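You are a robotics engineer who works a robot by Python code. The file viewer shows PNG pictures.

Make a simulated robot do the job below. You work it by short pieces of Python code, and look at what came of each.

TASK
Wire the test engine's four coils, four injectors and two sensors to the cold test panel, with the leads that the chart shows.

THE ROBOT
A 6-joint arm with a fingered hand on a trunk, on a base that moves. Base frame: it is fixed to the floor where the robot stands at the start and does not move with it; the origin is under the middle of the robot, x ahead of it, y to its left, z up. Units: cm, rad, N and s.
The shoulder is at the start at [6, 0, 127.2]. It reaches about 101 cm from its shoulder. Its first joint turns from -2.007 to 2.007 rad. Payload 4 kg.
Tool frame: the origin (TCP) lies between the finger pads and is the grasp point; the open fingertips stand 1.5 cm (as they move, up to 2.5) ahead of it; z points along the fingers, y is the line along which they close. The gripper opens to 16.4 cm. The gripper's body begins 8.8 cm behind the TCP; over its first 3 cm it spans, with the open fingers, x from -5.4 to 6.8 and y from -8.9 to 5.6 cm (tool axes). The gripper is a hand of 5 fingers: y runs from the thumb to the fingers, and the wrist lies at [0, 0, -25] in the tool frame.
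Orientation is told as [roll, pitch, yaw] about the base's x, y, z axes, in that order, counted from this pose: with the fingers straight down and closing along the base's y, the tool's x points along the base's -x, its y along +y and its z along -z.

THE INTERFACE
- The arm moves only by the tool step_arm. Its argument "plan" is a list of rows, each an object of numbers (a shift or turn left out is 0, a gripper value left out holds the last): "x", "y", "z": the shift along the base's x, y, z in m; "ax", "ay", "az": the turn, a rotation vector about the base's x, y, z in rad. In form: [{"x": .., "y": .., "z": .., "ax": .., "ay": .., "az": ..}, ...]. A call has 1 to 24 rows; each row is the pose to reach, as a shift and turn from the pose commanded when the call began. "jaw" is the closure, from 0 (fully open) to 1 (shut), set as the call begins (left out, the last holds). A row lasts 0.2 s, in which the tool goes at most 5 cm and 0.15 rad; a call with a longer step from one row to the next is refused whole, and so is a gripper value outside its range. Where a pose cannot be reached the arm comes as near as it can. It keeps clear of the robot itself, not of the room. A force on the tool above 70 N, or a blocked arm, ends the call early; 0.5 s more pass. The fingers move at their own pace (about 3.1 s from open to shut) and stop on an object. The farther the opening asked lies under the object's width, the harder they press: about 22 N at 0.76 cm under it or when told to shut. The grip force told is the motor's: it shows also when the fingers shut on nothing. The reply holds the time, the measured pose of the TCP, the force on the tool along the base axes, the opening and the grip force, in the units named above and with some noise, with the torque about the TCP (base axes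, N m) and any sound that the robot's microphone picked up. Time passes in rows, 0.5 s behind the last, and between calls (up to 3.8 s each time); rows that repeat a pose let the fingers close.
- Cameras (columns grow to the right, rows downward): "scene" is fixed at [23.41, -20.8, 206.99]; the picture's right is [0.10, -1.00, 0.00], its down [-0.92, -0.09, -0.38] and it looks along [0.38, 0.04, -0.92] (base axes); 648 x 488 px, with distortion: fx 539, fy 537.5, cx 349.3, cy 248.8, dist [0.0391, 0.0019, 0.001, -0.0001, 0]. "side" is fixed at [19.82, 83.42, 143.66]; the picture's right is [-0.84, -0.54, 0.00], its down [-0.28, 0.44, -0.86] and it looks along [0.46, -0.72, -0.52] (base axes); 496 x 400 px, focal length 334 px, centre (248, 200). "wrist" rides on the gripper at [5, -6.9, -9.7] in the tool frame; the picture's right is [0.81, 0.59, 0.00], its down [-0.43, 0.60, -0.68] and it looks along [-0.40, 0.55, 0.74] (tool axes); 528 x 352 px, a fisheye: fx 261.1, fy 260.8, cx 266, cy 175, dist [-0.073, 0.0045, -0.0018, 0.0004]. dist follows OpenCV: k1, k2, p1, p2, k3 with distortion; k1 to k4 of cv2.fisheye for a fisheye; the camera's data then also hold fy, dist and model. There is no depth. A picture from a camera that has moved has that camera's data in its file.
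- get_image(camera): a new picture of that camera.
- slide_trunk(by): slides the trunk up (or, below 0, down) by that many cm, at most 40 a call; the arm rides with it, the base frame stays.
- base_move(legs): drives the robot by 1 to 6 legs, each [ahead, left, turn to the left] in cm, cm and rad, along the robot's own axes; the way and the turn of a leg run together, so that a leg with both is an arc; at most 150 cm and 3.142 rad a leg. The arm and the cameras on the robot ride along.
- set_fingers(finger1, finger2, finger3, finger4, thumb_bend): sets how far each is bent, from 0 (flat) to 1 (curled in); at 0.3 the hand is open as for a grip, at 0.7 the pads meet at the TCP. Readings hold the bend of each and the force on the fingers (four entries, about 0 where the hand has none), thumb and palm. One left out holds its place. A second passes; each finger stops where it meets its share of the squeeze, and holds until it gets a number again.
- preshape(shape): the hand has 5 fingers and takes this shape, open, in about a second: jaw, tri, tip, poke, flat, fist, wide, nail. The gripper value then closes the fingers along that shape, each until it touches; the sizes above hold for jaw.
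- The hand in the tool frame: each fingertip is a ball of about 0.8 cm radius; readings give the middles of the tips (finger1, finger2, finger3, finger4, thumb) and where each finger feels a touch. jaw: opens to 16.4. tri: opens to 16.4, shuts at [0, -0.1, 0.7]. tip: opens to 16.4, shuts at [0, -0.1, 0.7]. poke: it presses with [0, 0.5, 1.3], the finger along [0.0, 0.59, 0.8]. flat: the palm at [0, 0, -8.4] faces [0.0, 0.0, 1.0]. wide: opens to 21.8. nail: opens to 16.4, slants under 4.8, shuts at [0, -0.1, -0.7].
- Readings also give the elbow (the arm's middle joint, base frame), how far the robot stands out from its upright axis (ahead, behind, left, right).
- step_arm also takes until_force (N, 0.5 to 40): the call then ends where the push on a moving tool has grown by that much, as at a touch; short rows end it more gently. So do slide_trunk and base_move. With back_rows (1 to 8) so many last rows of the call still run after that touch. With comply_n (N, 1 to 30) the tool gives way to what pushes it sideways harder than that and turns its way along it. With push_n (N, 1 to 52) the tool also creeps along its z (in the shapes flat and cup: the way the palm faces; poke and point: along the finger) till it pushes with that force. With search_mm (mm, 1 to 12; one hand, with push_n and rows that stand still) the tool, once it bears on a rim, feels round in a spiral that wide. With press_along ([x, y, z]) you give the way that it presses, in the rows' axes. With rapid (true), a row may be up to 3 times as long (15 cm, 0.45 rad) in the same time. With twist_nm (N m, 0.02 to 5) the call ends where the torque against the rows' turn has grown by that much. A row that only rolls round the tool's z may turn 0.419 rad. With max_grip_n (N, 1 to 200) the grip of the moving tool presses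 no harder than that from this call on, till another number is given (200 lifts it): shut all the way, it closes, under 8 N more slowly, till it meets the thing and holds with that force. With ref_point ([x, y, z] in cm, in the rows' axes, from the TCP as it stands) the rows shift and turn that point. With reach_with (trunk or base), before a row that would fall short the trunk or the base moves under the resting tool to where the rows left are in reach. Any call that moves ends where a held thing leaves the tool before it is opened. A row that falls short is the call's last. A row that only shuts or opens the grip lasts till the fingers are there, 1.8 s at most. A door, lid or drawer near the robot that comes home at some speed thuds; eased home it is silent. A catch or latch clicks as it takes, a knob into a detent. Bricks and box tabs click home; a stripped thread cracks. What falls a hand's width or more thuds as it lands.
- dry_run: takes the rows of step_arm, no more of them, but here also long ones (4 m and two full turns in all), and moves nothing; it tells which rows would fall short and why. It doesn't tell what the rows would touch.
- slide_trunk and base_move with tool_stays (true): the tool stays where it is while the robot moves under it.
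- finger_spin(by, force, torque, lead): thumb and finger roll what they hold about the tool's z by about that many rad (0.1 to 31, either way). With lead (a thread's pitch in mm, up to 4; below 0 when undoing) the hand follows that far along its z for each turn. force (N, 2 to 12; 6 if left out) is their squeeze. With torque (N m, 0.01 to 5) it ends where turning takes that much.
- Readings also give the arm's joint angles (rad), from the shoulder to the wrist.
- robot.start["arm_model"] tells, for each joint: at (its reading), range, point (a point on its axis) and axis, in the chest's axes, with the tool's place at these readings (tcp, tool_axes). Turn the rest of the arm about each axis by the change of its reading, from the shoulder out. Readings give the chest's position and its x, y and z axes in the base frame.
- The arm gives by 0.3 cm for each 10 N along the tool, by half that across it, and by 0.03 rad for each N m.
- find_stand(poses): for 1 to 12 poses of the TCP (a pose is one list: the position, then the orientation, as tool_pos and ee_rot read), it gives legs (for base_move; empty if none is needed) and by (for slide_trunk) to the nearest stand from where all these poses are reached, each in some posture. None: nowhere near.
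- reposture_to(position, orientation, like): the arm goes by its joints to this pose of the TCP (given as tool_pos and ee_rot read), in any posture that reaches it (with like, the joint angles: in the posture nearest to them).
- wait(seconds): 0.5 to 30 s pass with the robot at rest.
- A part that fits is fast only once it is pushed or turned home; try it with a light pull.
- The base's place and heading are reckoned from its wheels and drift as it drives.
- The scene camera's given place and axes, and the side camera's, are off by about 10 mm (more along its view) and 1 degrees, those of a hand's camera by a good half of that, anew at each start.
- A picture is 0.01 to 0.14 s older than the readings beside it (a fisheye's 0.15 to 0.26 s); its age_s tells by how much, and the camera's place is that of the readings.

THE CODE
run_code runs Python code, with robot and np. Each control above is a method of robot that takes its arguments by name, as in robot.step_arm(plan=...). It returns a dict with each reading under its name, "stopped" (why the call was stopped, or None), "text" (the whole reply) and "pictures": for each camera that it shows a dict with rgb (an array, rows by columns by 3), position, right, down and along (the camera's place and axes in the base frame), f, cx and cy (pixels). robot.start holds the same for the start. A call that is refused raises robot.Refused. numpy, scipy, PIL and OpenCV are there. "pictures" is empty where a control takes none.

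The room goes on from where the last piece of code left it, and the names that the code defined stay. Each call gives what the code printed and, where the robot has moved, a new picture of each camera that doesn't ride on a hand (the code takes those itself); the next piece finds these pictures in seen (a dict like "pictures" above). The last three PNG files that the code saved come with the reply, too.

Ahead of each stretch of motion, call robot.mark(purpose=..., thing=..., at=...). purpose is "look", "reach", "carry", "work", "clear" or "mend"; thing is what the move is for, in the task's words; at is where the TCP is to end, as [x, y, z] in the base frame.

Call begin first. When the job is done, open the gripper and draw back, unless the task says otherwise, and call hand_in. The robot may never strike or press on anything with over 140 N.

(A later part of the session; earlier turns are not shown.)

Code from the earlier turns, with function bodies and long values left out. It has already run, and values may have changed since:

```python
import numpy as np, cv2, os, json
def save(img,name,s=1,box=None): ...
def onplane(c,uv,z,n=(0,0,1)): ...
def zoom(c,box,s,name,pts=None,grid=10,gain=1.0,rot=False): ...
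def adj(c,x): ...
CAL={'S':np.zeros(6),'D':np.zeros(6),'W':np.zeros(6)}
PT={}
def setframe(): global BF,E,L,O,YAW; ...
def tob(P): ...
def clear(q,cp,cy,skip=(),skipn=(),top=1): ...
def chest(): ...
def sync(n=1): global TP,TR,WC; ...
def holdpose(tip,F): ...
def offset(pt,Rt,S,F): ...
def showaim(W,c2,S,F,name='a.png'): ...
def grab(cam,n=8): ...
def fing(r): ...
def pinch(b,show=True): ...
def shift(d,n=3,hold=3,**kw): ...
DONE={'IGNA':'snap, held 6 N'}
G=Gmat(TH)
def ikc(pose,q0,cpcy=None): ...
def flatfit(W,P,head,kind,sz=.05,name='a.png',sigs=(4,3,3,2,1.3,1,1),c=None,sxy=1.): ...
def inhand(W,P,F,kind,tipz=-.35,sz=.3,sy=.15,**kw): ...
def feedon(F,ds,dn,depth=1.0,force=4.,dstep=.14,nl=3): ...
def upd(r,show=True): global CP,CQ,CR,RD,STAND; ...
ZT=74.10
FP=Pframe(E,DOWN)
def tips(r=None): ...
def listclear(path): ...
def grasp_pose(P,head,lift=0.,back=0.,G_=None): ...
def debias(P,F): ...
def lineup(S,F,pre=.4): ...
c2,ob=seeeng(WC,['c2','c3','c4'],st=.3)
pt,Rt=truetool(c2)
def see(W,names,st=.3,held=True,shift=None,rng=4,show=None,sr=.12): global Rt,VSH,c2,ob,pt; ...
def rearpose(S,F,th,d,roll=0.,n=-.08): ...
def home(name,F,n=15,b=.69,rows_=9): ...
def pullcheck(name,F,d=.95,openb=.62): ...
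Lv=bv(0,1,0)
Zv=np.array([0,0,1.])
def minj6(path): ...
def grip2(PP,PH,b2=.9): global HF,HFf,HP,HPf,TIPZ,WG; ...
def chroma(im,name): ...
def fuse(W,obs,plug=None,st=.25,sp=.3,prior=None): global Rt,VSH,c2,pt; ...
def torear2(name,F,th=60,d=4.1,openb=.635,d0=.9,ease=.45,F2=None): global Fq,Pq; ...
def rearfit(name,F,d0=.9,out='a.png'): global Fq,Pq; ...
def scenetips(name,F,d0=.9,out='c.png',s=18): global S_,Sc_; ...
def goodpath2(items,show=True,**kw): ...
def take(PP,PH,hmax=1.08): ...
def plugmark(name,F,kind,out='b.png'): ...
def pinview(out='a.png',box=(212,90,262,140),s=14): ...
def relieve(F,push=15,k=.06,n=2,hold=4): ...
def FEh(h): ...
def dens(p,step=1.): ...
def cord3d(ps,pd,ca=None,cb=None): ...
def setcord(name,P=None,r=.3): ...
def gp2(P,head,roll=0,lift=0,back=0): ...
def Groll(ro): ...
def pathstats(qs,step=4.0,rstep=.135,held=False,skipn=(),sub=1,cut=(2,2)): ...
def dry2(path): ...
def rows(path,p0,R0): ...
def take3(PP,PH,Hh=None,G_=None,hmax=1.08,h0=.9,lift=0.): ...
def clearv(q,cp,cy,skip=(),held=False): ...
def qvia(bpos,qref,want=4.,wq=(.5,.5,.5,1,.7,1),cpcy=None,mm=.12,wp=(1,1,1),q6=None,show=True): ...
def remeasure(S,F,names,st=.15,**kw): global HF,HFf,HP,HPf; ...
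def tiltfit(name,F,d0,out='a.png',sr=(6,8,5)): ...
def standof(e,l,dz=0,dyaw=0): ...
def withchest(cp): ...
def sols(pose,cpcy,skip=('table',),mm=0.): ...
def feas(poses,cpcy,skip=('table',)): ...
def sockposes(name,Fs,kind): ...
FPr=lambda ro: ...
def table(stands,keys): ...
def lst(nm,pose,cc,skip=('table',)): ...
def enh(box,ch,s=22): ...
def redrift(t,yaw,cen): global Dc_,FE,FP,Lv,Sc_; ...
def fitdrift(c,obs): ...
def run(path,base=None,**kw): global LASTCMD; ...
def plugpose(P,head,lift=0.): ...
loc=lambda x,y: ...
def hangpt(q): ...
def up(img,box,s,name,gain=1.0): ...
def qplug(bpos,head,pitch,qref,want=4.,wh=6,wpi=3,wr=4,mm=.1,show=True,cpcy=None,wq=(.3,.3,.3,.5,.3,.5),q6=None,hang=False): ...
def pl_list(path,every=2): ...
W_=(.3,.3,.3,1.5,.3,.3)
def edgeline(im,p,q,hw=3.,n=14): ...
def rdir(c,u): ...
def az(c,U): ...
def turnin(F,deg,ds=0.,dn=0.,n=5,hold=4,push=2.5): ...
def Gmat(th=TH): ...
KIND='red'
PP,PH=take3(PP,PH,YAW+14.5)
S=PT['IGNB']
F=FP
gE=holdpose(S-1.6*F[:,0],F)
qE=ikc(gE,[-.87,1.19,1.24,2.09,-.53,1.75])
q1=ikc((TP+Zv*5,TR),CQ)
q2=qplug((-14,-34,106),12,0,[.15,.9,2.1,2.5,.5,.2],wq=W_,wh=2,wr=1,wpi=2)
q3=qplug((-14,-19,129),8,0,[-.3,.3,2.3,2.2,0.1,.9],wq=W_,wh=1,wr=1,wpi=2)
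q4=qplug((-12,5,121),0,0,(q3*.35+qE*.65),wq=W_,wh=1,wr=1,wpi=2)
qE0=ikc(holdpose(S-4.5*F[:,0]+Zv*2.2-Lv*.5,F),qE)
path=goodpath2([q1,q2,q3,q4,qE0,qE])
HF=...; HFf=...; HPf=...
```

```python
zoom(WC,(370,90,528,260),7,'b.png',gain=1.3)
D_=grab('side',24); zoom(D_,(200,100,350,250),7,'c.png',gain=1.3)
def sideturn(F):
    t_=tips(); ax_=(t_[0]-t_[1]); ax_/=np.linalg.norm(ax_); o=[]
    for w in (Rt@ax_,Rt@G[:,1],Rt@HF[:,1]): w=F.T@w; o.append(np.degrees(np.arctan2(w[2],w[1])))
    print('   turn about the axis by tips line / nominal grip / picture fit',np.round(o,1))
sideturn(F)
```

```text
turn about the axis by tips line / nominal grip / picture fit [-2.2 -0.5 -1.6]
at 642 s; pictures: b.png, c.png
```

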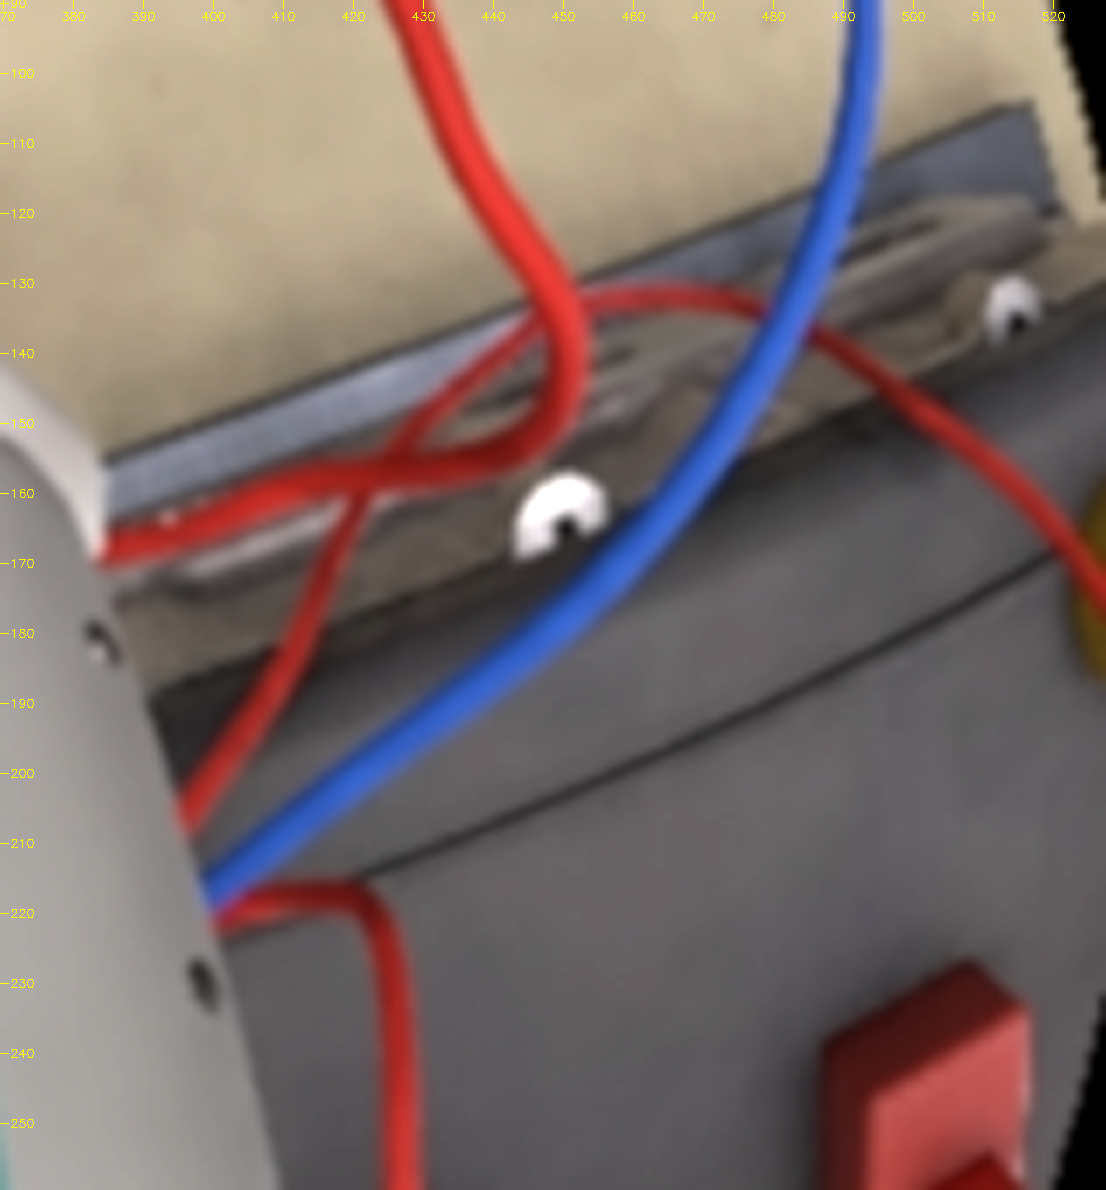

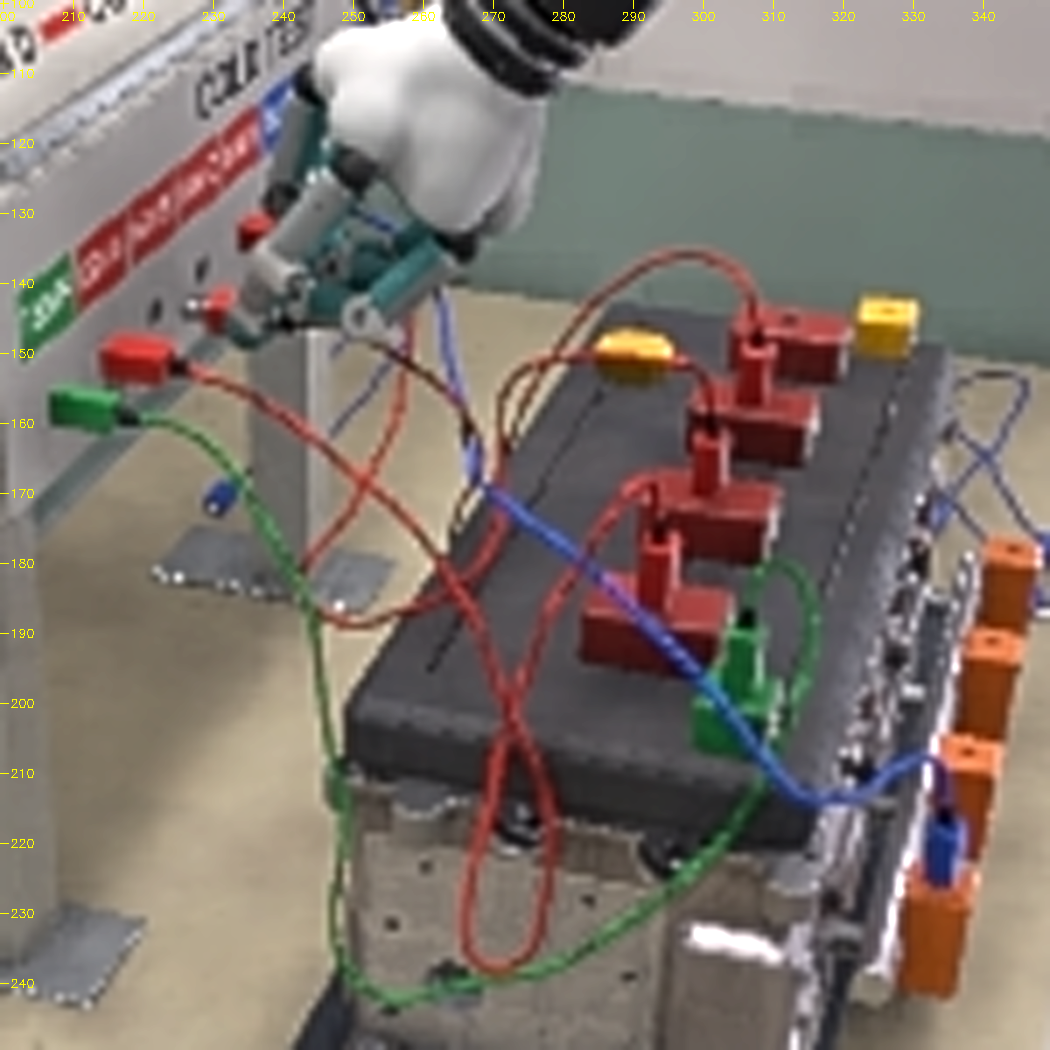

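```python
lineup(S,F,.45); o=remeasure(S,F,['IGNB','IGNC']); sideturn(F)
```

```text
t=643.4 q [-0.85  1.13  1.38  1.87 -0.41  1.89] stop:  ['touch: [[0.92, -0.29, 0.5], -, -, [-0.9, -0.2, 0.47], -]']
   err [ 0.01  0.11 -0.06] [0.01 0.18 0.08] bench [ -4.49  13.49 105.66]
   bend 0.68 0.67 f1 [ 1.42 -0.23  0.84] f4 [-1.42 -0.11  0.85] forces [7.1, 0.1, 0.0, 7.2, 0.0, 0.0] F bench [ 0.1  0.2 -1. ]
in hand: shift [0.19 0.15 0.02] roll,pitch,yaw [-3.1 -3.3  5.1] sd [0.01, 0.02, 0.04, 0.75, 0.59, 0.43] cost 33 co [-0.1, -0.67] tips [[-0.34, 1.3, 0.07], [-0.69, -1.52, 0.0]]
view shift (bench) [-0.1  -0.06  0.08] rot [ 0.01 -0.01  0.  ] sd [0.03 0.04 0.06] res {'IGNB': [-0.1, 0.1], 'IGNC': [0.1, -0.1]}
   total view shift [ 0.18 -0.58  0.07]
tip from socket (along,side,down) [-0.52 -0.07 -0.04] angles [ 0.1  0.  -0.7]
   turn about the axis by tips line / nominal grip / picture fit [-0.1  1.5  0.1]
at 643 s; pictures: scene, side, a.png
```

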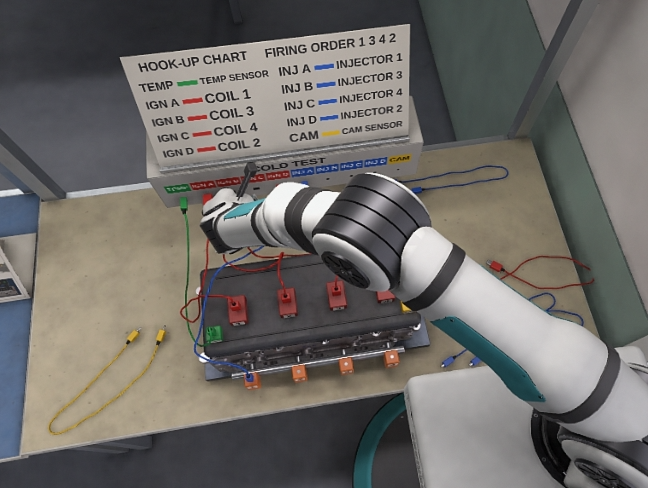

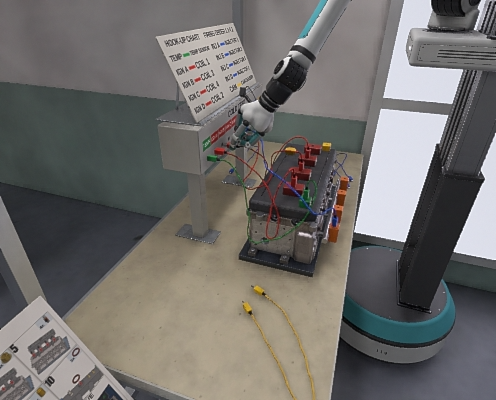

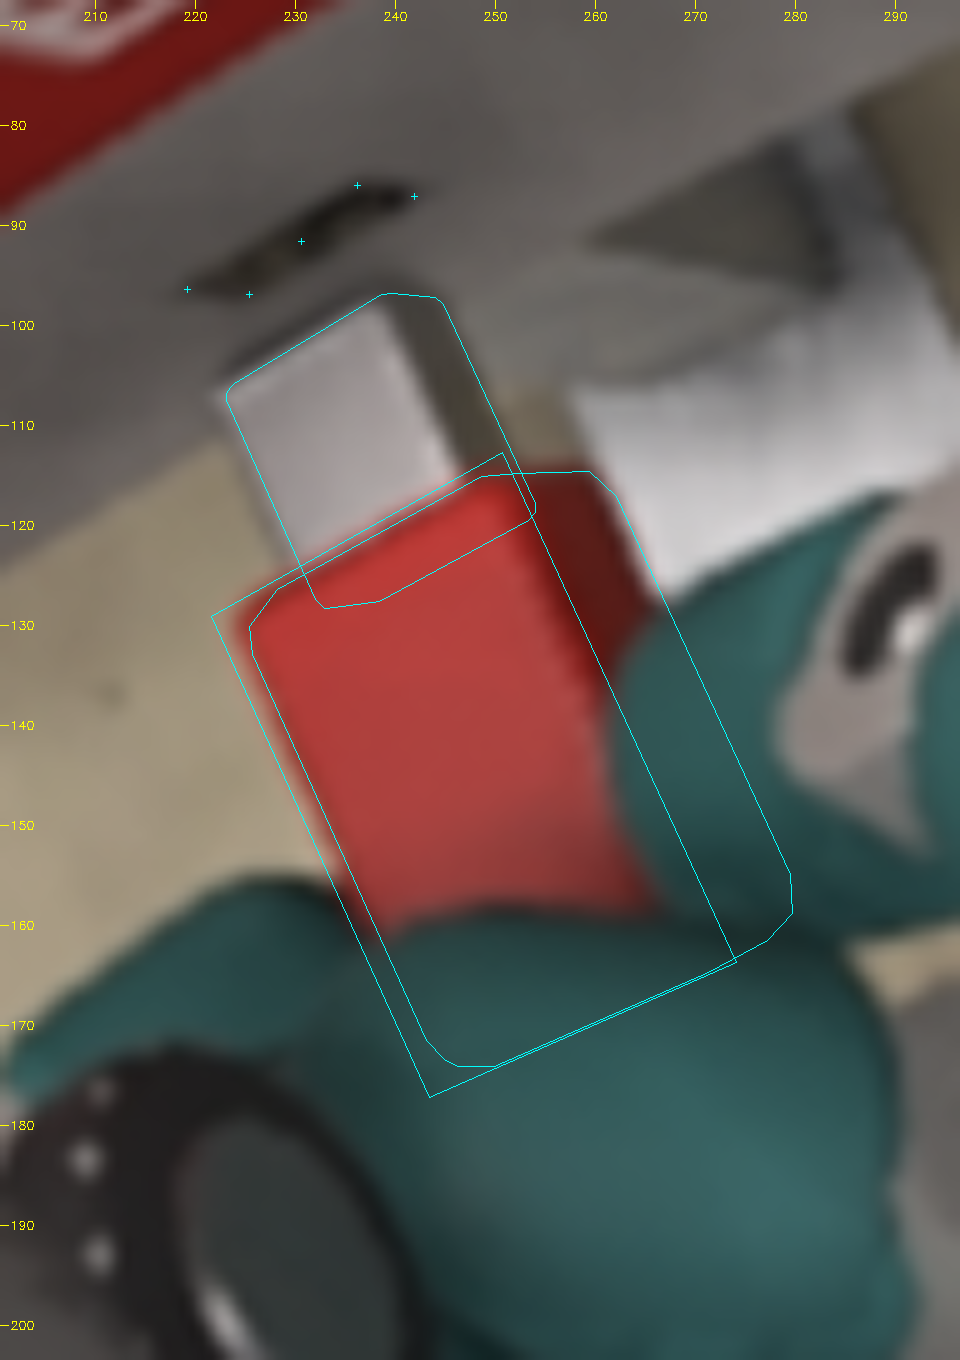

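```python
r=feedon(F,.09,.03,1.5,4.5); sync(10); fuse(WC,{},st=.1)
HPf,HFf=inhand(WC,HPf,HFf,KIND,tipz=TIPZ,sz=.05,sr=(1.5,.8,6))[:2]; HP,HF=debias(HPf,HFf); offset(pt,Rt,S,F); pinview('a.png',(200,75,290,165),10)
```

```text
t=646.5 q [-0.84  1.14  1.35  1.92 -0.41  1.83] stop: stopped in row 11: the force on the tool changed by as much as was asked; t ['touch: [[1.0, -0.17, 0.78], -, -, [-0.9, -0.01, 0.42], -]']
   bend 0.68 0.68 f1 [ 1.41 -0.09  0.7 ] f4 [-1.47 -0.09  0.78] forces [7.5, 0.0, 0.0, 7.0, 0.1, 0.0] F bench [-3.  -0.3  0.5]
   moved [ 1.29  0.12 -0.22]
   fused view shift [ 0.18 -0.58  0.07] sd [0.1 0.1 0.1] res []
in hand: shift [-0.05  0.23  0.03] roll,pitch,yaw [-2.4 -3.3  4.6] sd [0.01, 0.02, 0.04, 0.87, 0.68, 0.54] cost 41 co [-0.24, -0.39] tips [[-0.32, 1.21, 0.0], [-0.51, -1.66, -0.05]]
tip from socket (along,side,down) [ 0.54  0.12 -0.24] angles [ 0.7 -0.  -1.3]
at 646 s; pictures: scene, side, a.png
```

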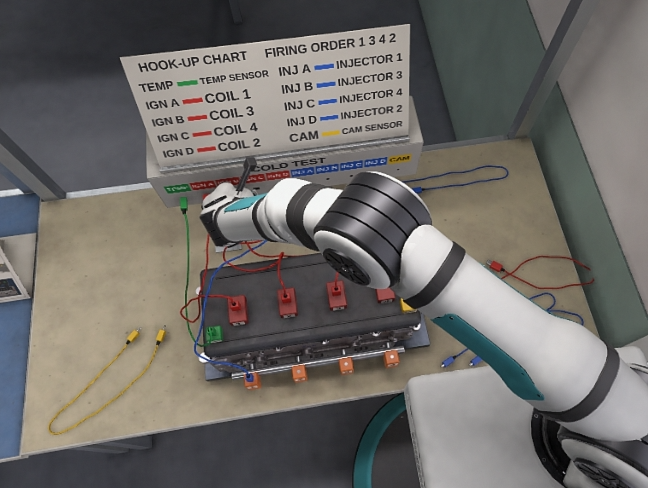

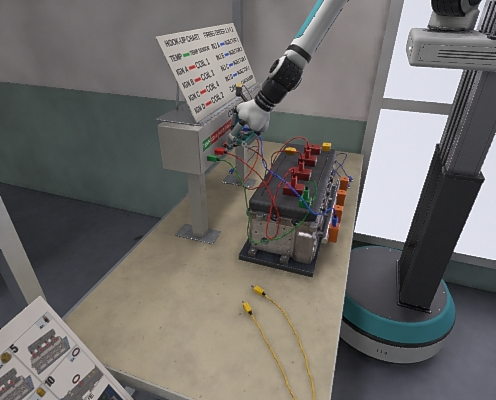

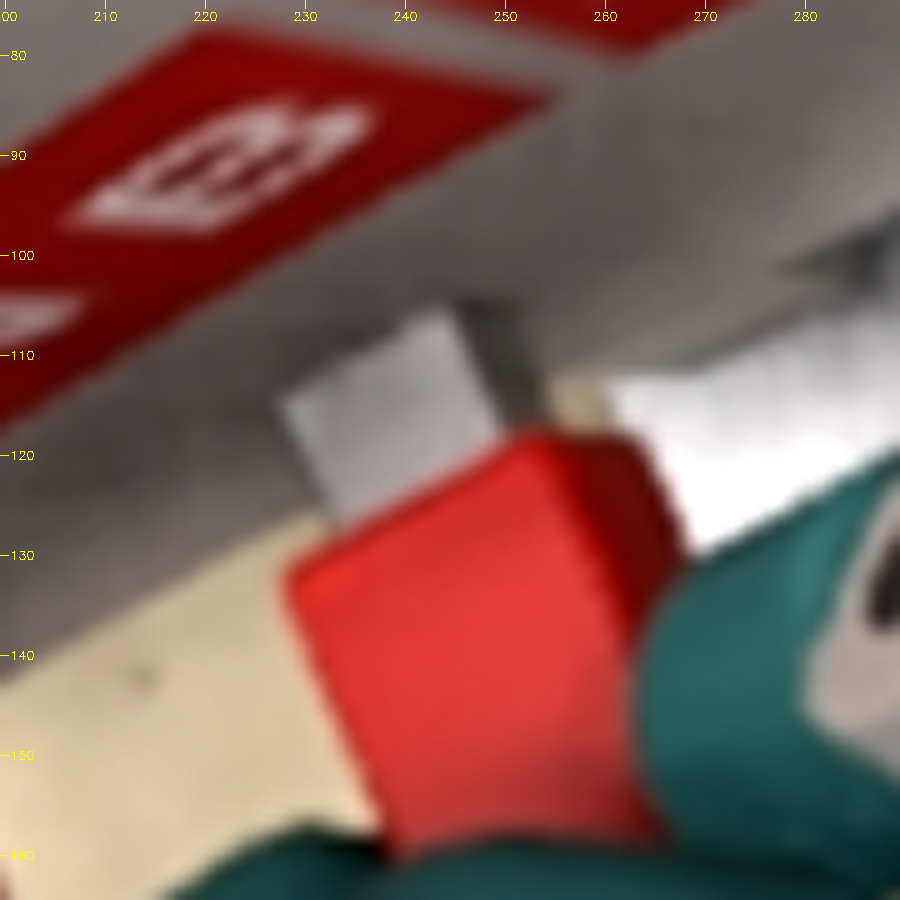

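```python
r=shift(F@[.8,-.06,.14],4,2); sync(10); fuse(WC,{},st=.1)
HPf,HFf=inhand(WC,HPf,HFf,KIND,tipz=TIPZ,sz=.05,sr=(1.5,.8,6))[:2]; HP,HF=debias(HPf,HFf); offset(pt,Rt,S,F); pinview('a.png',(200,75,290,165),10); print(clear(CQ,*chest(),top=4))
for th in (45,60):
    g=rearpose(S,F,th,4.1); q=ikc(g,CQ); print(th,q,clear(q,*chest(),top=3))
```

```text
t=647.7 q [-0.83  1.16  1.31  1.95 -0.41  1.78] stop:  ['touch: [[1.05, -0.22, 0.95], -, -, [-0.89, 0.03, 0.43], -]']
   bend 0.69 0.68 f1 [ 1.4  -0.02  0.6 ] f4 [-1.38 -0.13  0.74] forces [8.2, 0.0, 0.1, 6.8, 0.0, 0.0] F bench [-5.8 -1.2  1.1]
   bench [ -2.57  13.43 105.6 ]
   fused view shift [ 0.18 -0.58  0.07] sd [0.1 0.1 0.1] res []
in hand: shift [-0.02  0.27 -0.04] roll,pitch,yaw [-4.  -4.5 -5. ] sd [0.02, 0.02, 0.04, 0.96, 0.73, 0.8] cost 146 co [-0.36, -0.02] tips [[-0.65, 1.08, 0.09], [-0.24, -1.67, -0.07]]
tip from socket (along,side,down) [ 1.15 -0.33  0.03] angles [ -0.8  -1.3 -10.9]
[(0.4, 'PIGNA', 'f4tip'), (0.4, 'panel', 'f1tip'), (1.6, 'ch1', 'cam'), (2.0, 'red1~0', 'f4dip')]
45 [-0.91  1.17  1.39  1.6  -0.59  2.27] [(0.7, 'PIGNA', 'f4dip'), (1.9, 'red1~0', 'f4dip'), (2.3, 'blue1~16', 'f2pp')]
60 [-0.97  1.27  1.4   1.28 -0.83  2.61] [(0.3, 'blue1~16', 'f2pp'), (0.5, 'PIGNA', 'f4dip'), (0.8, 'blue1~15', 'f2pp')]
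at 648 s; pictures: scene, side, a.png
```

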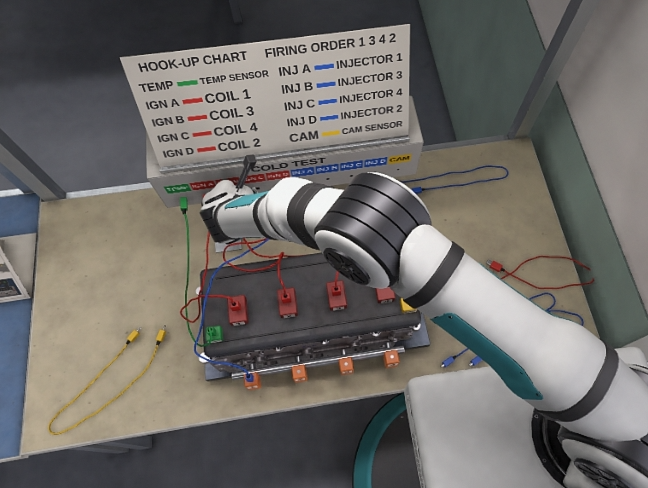

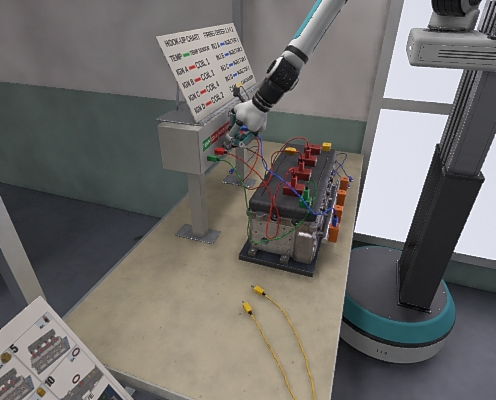

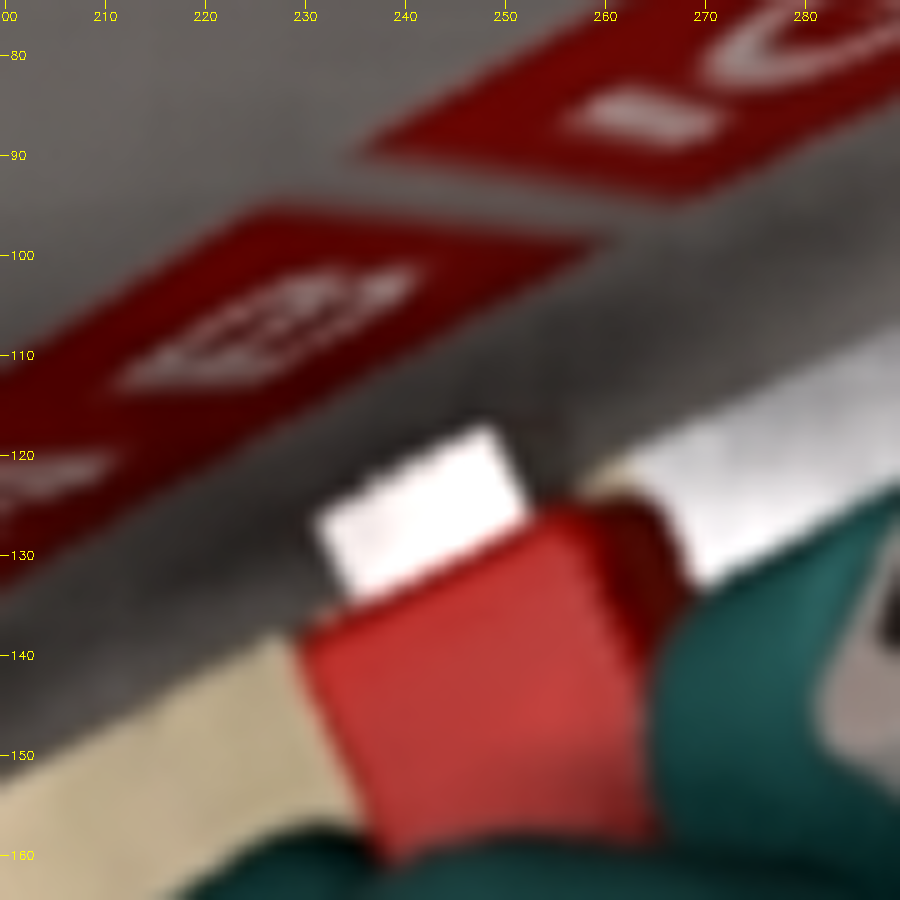

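```python
torear2('IGNB',F,th=55,d=4.1,openb=.645,d0=.8); v=rearfit('IGNB',F,.8)
```

```text
t=648.2 q [-0.83  1.16  1.32  1.93 -0.41  1.81] stop:  ['touch: [[1.02, -0.33, 0.73], -, -, [-0.94, -0.09, 0.42], -]']
   bend 0.69 0.68 f1 [ 1.32 -0.12  0.7 ] f4 [-1.36 -0.23  0.77] forces [8.0, 0.1, 0.1, 7.3, 0.1, 0.1] F bench [-1.9 -0.7  1.2]
   bench [ -2.71  13.4  105.52]
t=649.5 q [-0.83  1.16  1.32  1.93 -0.4   1.81] stop:  
   bend 0.64 0.64 f1 [ 1.96 -0.62  0.96] f4 [-2.02 -0.52  0.95] forces [0.0, 0.0, 0.0, 0.0, 0.0, 0.1] F bench [-0.4 -0.1  0.1]
   fused view shift [ 0.18 -0.58  0.07] sd [0.1 0.1 0.1] res []
rows 3 margin 0.49 dq 0.37 q end [-0.96  1.23  1.4   1.37 -0.75  2.52] min clear [(0.2, 'PIGNA', 'f4dip', 2), (0.3, 'PIGNA', 'f4dip', 1)] end (0.2, 'PIGNA', 'f4dip', 2)
t=650.6 q [-0.96  1.23  1.39  1.39 -0.75  2.51] stop:  
   err [0.06 0.14 0.07] [ 0.03 -0.02 -0.44] bench [ -5.23  13.56 105.3 ]
   bend 0.64 0.64 f1 [ 1.96 -0.65  1.07] f4 [-2.02 -0.52  0.95] forces [0.1, 0.0, 0.0, 0.1, 0.0, 0.0] F bench [-1.2  0.1 -0.7]
   fused view shift [ 0.18 -0.58  0.07] sd [0.1 0.1 0.1] res []
   plug from nominal [-0.08  0.01  0.02] angles [-0.3, 2.49, 0.06] cost 27 closed tips from the plug's back [-0.86 -0.12 -0.13]
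at 651 s; pictures: scene, side, a.png
```

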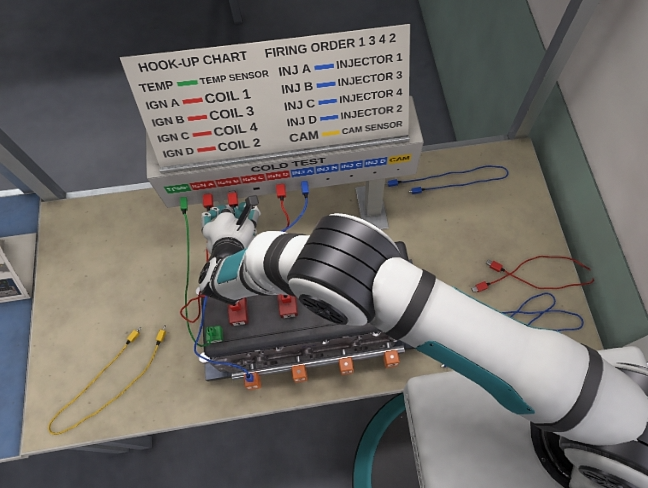

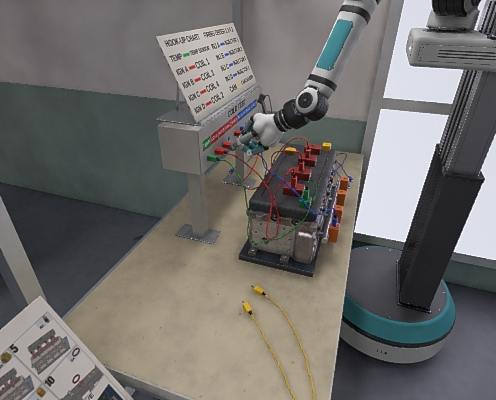

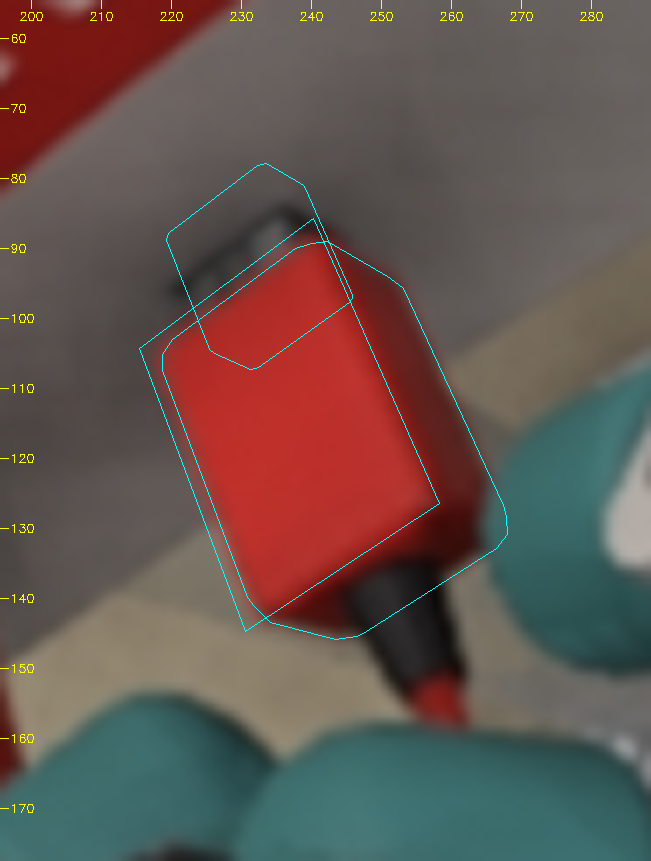

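```python
ok=home('IGNB',F,n=18,b=.695); print(ok); sync(8); zoom(WC,(190,60,290,180),8,'a.png',gain=1.2)
```

```text
t=651.8 q [-0.96  1.23  1.39  1.39 -0.75  2.5 ] stop:  
   bend 0.68 0.69 f1 [ 0.99 -0.3   0.97] f4 [-0.94 -0.35  1.01] forces [0.0, 0.0, 0.0, 0.0, 0.0, 0.0] F bench [ 0.2 -0.1  0. ]
t=653.8 q [-0.95  1.24  1.36  1.4  -0.73  2.47] stop:  ['touch: [[0.46, -0.62, 1.38], -, -, [-0.58, -0.76, 1.42], -]', 'heard: snap']
   bend 0.69 0.69 f1 [ 0.88 -0.37  1.01] f4 [-0.87 -0.43  0.92] forces [10.6, 0.1, 0.0, 9.6, 0.0, 0.0] F bench [-12.   -0.6   1.1]
   end force [-17.1   1.7  -1.3]
True
at 654 s; pictures: scene, side, a.png
```

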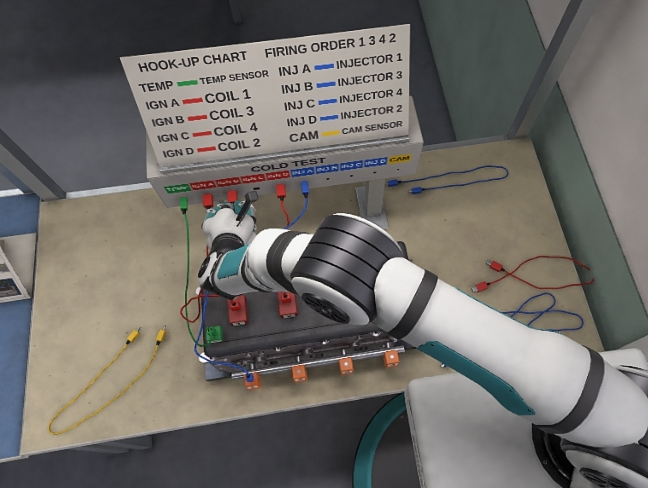

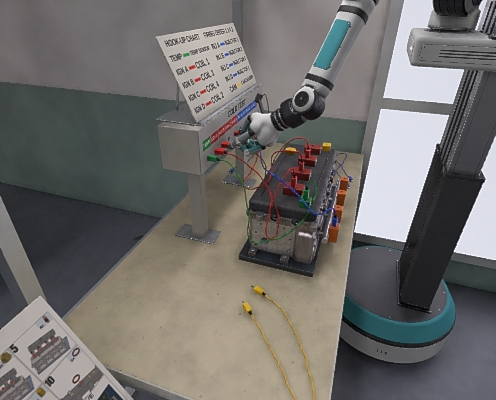

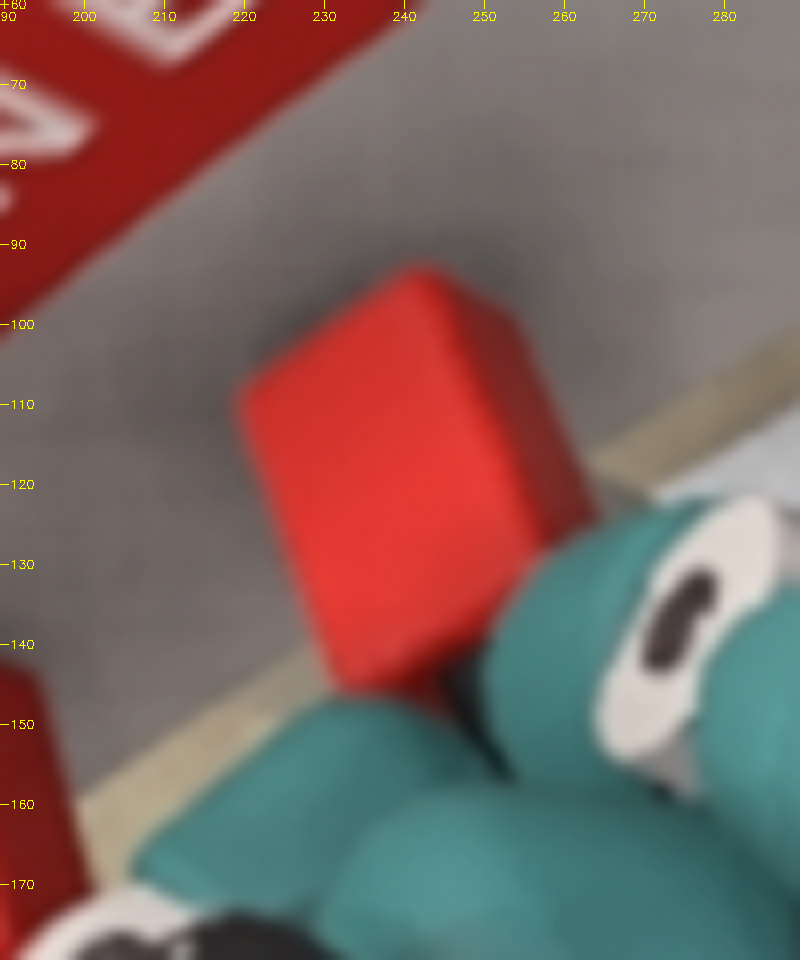

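```python
Wp=pullcheck('IGNB',F,d=1.1,openb=.645); zoom(WC,(190,60,290,180),6,'b.png',gain=1.2)
S_=grab('scene',24); Sc_=adj(S_,CAL['S'])
Pa,Ha=flatfit(None,onplane(Sc_,(481,286),ZT+.65),YAW+105,'red',c=Sc_,name='a.png')
Pb,Hb=flatfit(None,onplane(Sc_,(496,265.5),ZT+.65),YAW+55,'red',c=Sc_,name='c.png')
lst('r4a',grasp_pose(Pa,Ha),chest()); lst('r4b',grasp_pose(Pb,Hb),chest())
for h in (90,130,160,190,220): lst('r4b %d'%h,grasp_pose(Pb+Lv*2,YAW+h),chest())
```

```text
t=655.4 q [-0.95  1.24  1.37  1.39 -0.74  2.49] stop: stopped in row 5: the held thing left the tool; the commanded pose is now t 
   bend 0.69 0.69 f1 [ 1.11 -0.2   1.07] f4 [-0.95 -0.2   0.98] forces [0.2, 0.0, 0.0, 0.1, 0.0, 0.1] F bench [-1.2 -0.3 -0.4]
   bench [ -4.54  13.61 105.34]
   pull -1.2 N
t=656.5 q [-0.95  1.24  1.37  1.39 -0.74  2.49] stop:  
   bend 0.64 0.64 f1 [ 1.93 -0.58  1.02] f4 [-1.89 -0.59  1.1 ] forces [0.1, 0.1, 0.1, 0.0, 0.0, 0.0] F bench [-0.4 -0.   0. ]
flat: bench [-20.17 -43.56  74.75] head 117.6 (bench 104.0) moved [-0.17  0.05  0.   -1.04] sd [0.04 0.04 0.05 1.27] cost 37
flat: bench [-15.19 -48.71  74.75] head 65.3 (bench 51.7) moved [-0.14  0.18 -0.   -3.34] sd [0.04 0.04 0.05 1.42] cost 37
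r4a        0.54 [0.52 1.81 1.01 0.56 0.87 0.31] cl 7.6 sum 0.9 | 0.17 [ 0.52  1.81  1.01 -2.58 -0.87 -2.84] cl 7.6 sum -5.4
r4b        0.79 [0.67 1.74 1.25 1.35 0.63 0.26] cl 5.5 sum 1.6 | 0.12 [ 0.67  1.74  1.25 -1.8  -0.63 -2.88] cl 5.5 sum -4.7
r4b 90     0.50 [0.57 1.86 0.85 0.65 0.91 0.46] cl 4.2 sum 1.1 | 0.32 [ 0.57  1.86  0.85 -2.49 -0.91 -2.69] cl 4.2 sum -5.2
r4b 130    
r4b 160    
r4b 190    
r4b 220    0.31 [ 0.04  1.98  0.58 -0.45  1.11 -0.44] cl 5.6 sum -0.9 | 0.17 [ 0.04  1.98  0.58  2.69 -1.11  2.7 ] cl 5.6 sum 5.4
at 657 s; pictures: scene, side, b.png, a.png, c.png
```

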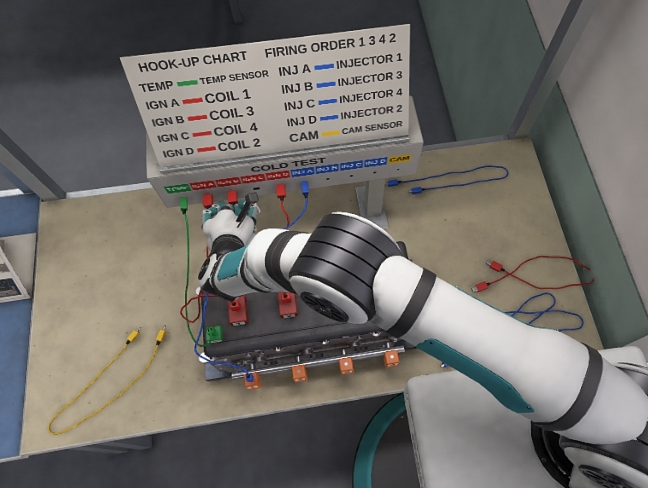

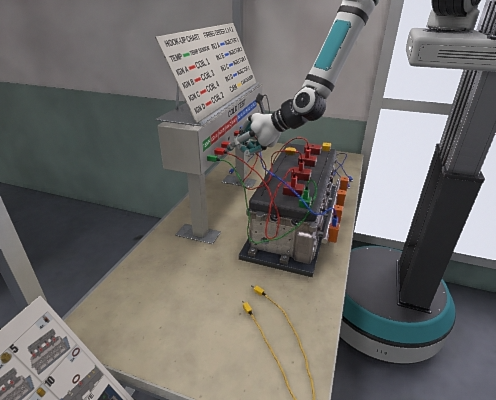

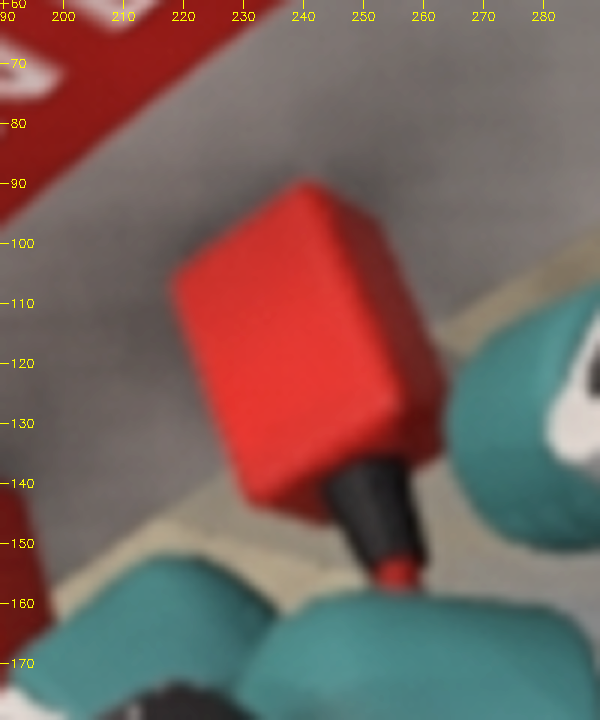

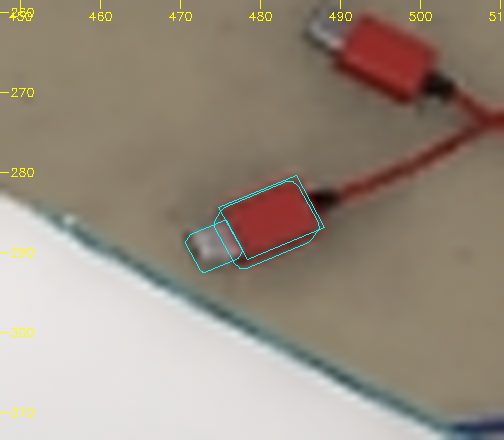

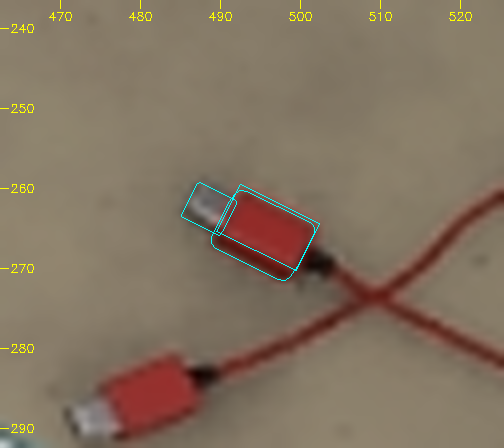

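```python
sync(2); print(tob(TP),CQ,DONE.keys())
PP,PH=Pb,Hb; gG=grasp_pose(PP,PH,4,2); qG=ikc(gG,[.67,1.65,1.4,1.35,.63,.26]); print(qG,clear(qG,*chest(),top=2))
setcord('red3',dens(np.array([[-23,-6,100],[-22,-6.5,104.5],[-18,-7,106],[-13,-7,101],[-10,-5,92]],float),2.))
q1=ikc((TP-E*1.5+Zv*4.5-Lv*.3,TR),CQ); print(q1,clear(q1,*chest(),top=3))
q2=qvia((-13,-8,116),q1*.65+qG*.35,want=7)
q3=qvia((-16,-40,100),q1*.15+qG*.85,want=7,q6=.3)
path=goodpath2([q1,q2,q3,qG])
if path: listclear(path)
```

```text
[ -4.52  13.6  105.34] [-0.95  1.24  1.37  1.39 -0.74  2.49] dict_keys(['IGNA', 'c1', 'c2', 'IGND', 'temp', 'TEMP', 'i1', 'INJA', 'c3', 'IGNB'])
[0.71 1.62 1.39 1.33 0.63 0.23] [(3.9, 'wall', 'wrist'), (4.2, 'table', 'f1tip')]
[-0.97  1.11  1.49  1.41 -0.75  2.48] [(3.5, 'PIGNB', 'f1tip'), (3.7, 'PIGNA', 'f4tip'), (4.0, 'panel', 'f4tip')]
   via [-13.  -8. 116.] [-0.63  0.55  2.17  1.4  -0.27  1.69] (8.9, 'red3~5', 'f4tip') plug dir [ 0.86  0.49 -0.14] from i1 43
   via [-16. -40. 100.] [0.46 1.02 1.96 1.31 0.61 0.56] (14.4, 'wall', 'wrist') plug dir [ 0.62  0.78 -0.04] from i1 60
rows 23 margin 0.40 dq 0.18 q end [0.71 1.62 1.39 1.33 0.63 0.23] min clear [(1.1, 'PIGNB', 'f1tip', 0), (3.9, 'wall', 'wrist', 22)] end (3.9, 'wall', 'wrist', 22)
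   way [[-5, 14, 108], [-7, 9, 114], [-10, 2, 116], [-13, -6, 116], [-12, -12, 114], [-11, -20, 110], [-12, -28, 107], [-14, -35, 104], [-16, -41, 99], [-17, -46, 92], [-17, -50, 85], [-17, -51, 79]] min|j6| 0.032 dry True
0 [ -5.  14. 108.] [-0.96  1.18  1.43  1.4  -0.74  2.49] [(1.1, 'PIGNB', 'f1tip'), (1.4, 'PIGNA', 'f4tip')]
2 [ -7.   9. 114.] [-0.93  0.94  1.7   1.4  -0.69  2.38] [(5.3, 'panel', 'f1tip'), (6.6, 'ch1', 'f1tip')]
4 [-10.   2. 116.] [-0.84  0.73  1.95  1.4  -0.54  2.13] [(7.4, 'panel', 'f1tip'), (8.7, 'ch1', 'f1tip')]
6 [-13.  -6. 116.] [-0.7   0.58  2.14  1.4  -0.35  1.83] [(9.5, 'blue1~21', 'f4tip'), (9.5, 'blue1~22', 'f4tip')]
8 [-12. -12. 114.] [-0.47  0.58  2.16  1.39 -0.09  1.47] [(7.7, 'red3~5', 'f4tip'), (8.0, 'red3~4', 'f4tip')]
10 [-11. -20. 110.] [-0.21  0.66  2.13  1.36  0.15  1.21] [(5.1, 'ch1', 'cam'), (7.2, 'panel', 'f1pip')]
12 [-12. -28. 107.] [0.05 0.76 2.09 1.34 0.36 0.97] [(5.2, 'panel', 'cam'), (6.0, 'ch1', 'cam')]
14 [-14. -35. 104.] [0.29 0.89 2.03 1.31 0.54 0.74] [(11.1, 'panel', 'cam'), (12.6, 'engine', 'f4tip')]
16 [-16. -41.  99.] [0.48 1.05 1.95 1.31 0.62 0.54] [(13.4, 'wall', 'wrist'), (14.9, 'elugs', 'f4tip')]
18 [-17. -46.  92.] [0.6  1.24 1.78 1.31 0.62 0.39] [(8.5, 'wall', 'wrist'), (17.0, 'table', 'f1tip')]
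20 [-17. -50.  85.] [0.68 1.45 1.57 1.32 0.63 0.28] [(4.9, 'wall', 'wrist'), (9.9, 'table', 'f1tip')]
22 [-17. -51.  79.] [0.71 1.62 1.39 1.33 0.63 0.23] [(3.9, 'wall', 'wrist'), (4.2, 'table', 'f1tip')]
at 657 s; pictures: scene, side
```

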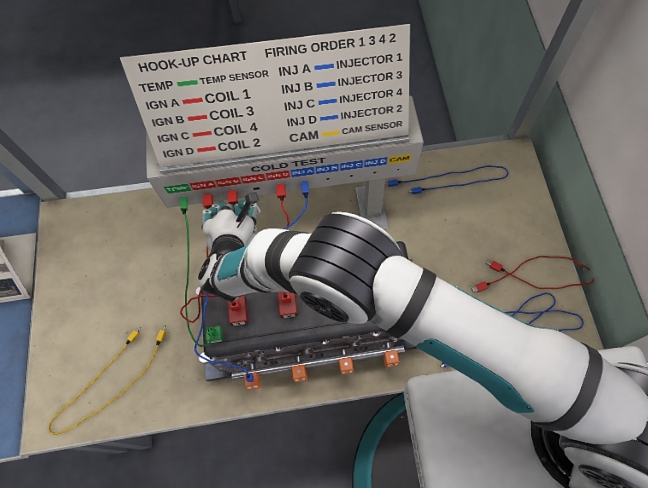

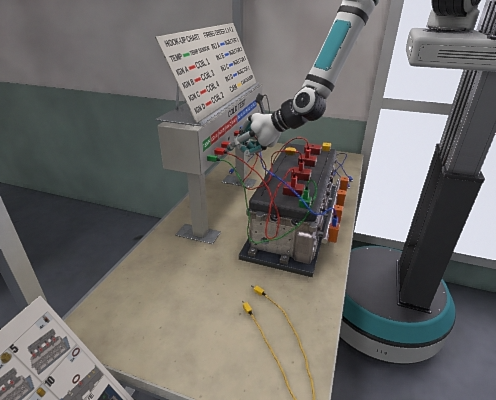

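```python
robot.mark(purpose='reach',thing='plug of the last red lead',at=grasp_pose(PP,PH)[0].round(1).tolist())
r=run(path); pinch(.62); sync(8)
PP,PH=flatfit(WC,PP,PH,'red'); save(WC['rgb'],'b.png',2)
```

```text
t=662.2 q [0.7  1.61 1.41 1.36 0.62 0.21] stop:  
   err [ 0.19 -0.02 -0.04] [-0.15  0.19 -0.34] bench [-17.21 -51.55  79.44]
t=663.1 q [0.7  1.61 1.41 1.36 0.62 0.21] stop:  
   bend 0.62 0.62 f1 [ 2.24 -0.63  1.03] f4 [-2.29 -0.84  0.9 ] forces [0.1, 0.0, 0.1, 0.1, 0.1, 0.0] F bench [ 0.3  0.  -0.2]
flat: bench [-15.43 -48.82  74.65] head 61.0 (bench 47.3) moved [-0.2  -0.16 -0.1  -4.34] sd [0.01 0.02 0.04 0.2 ] cost 28
at 663 s; pictures: scene, side, a.png, b.png
```

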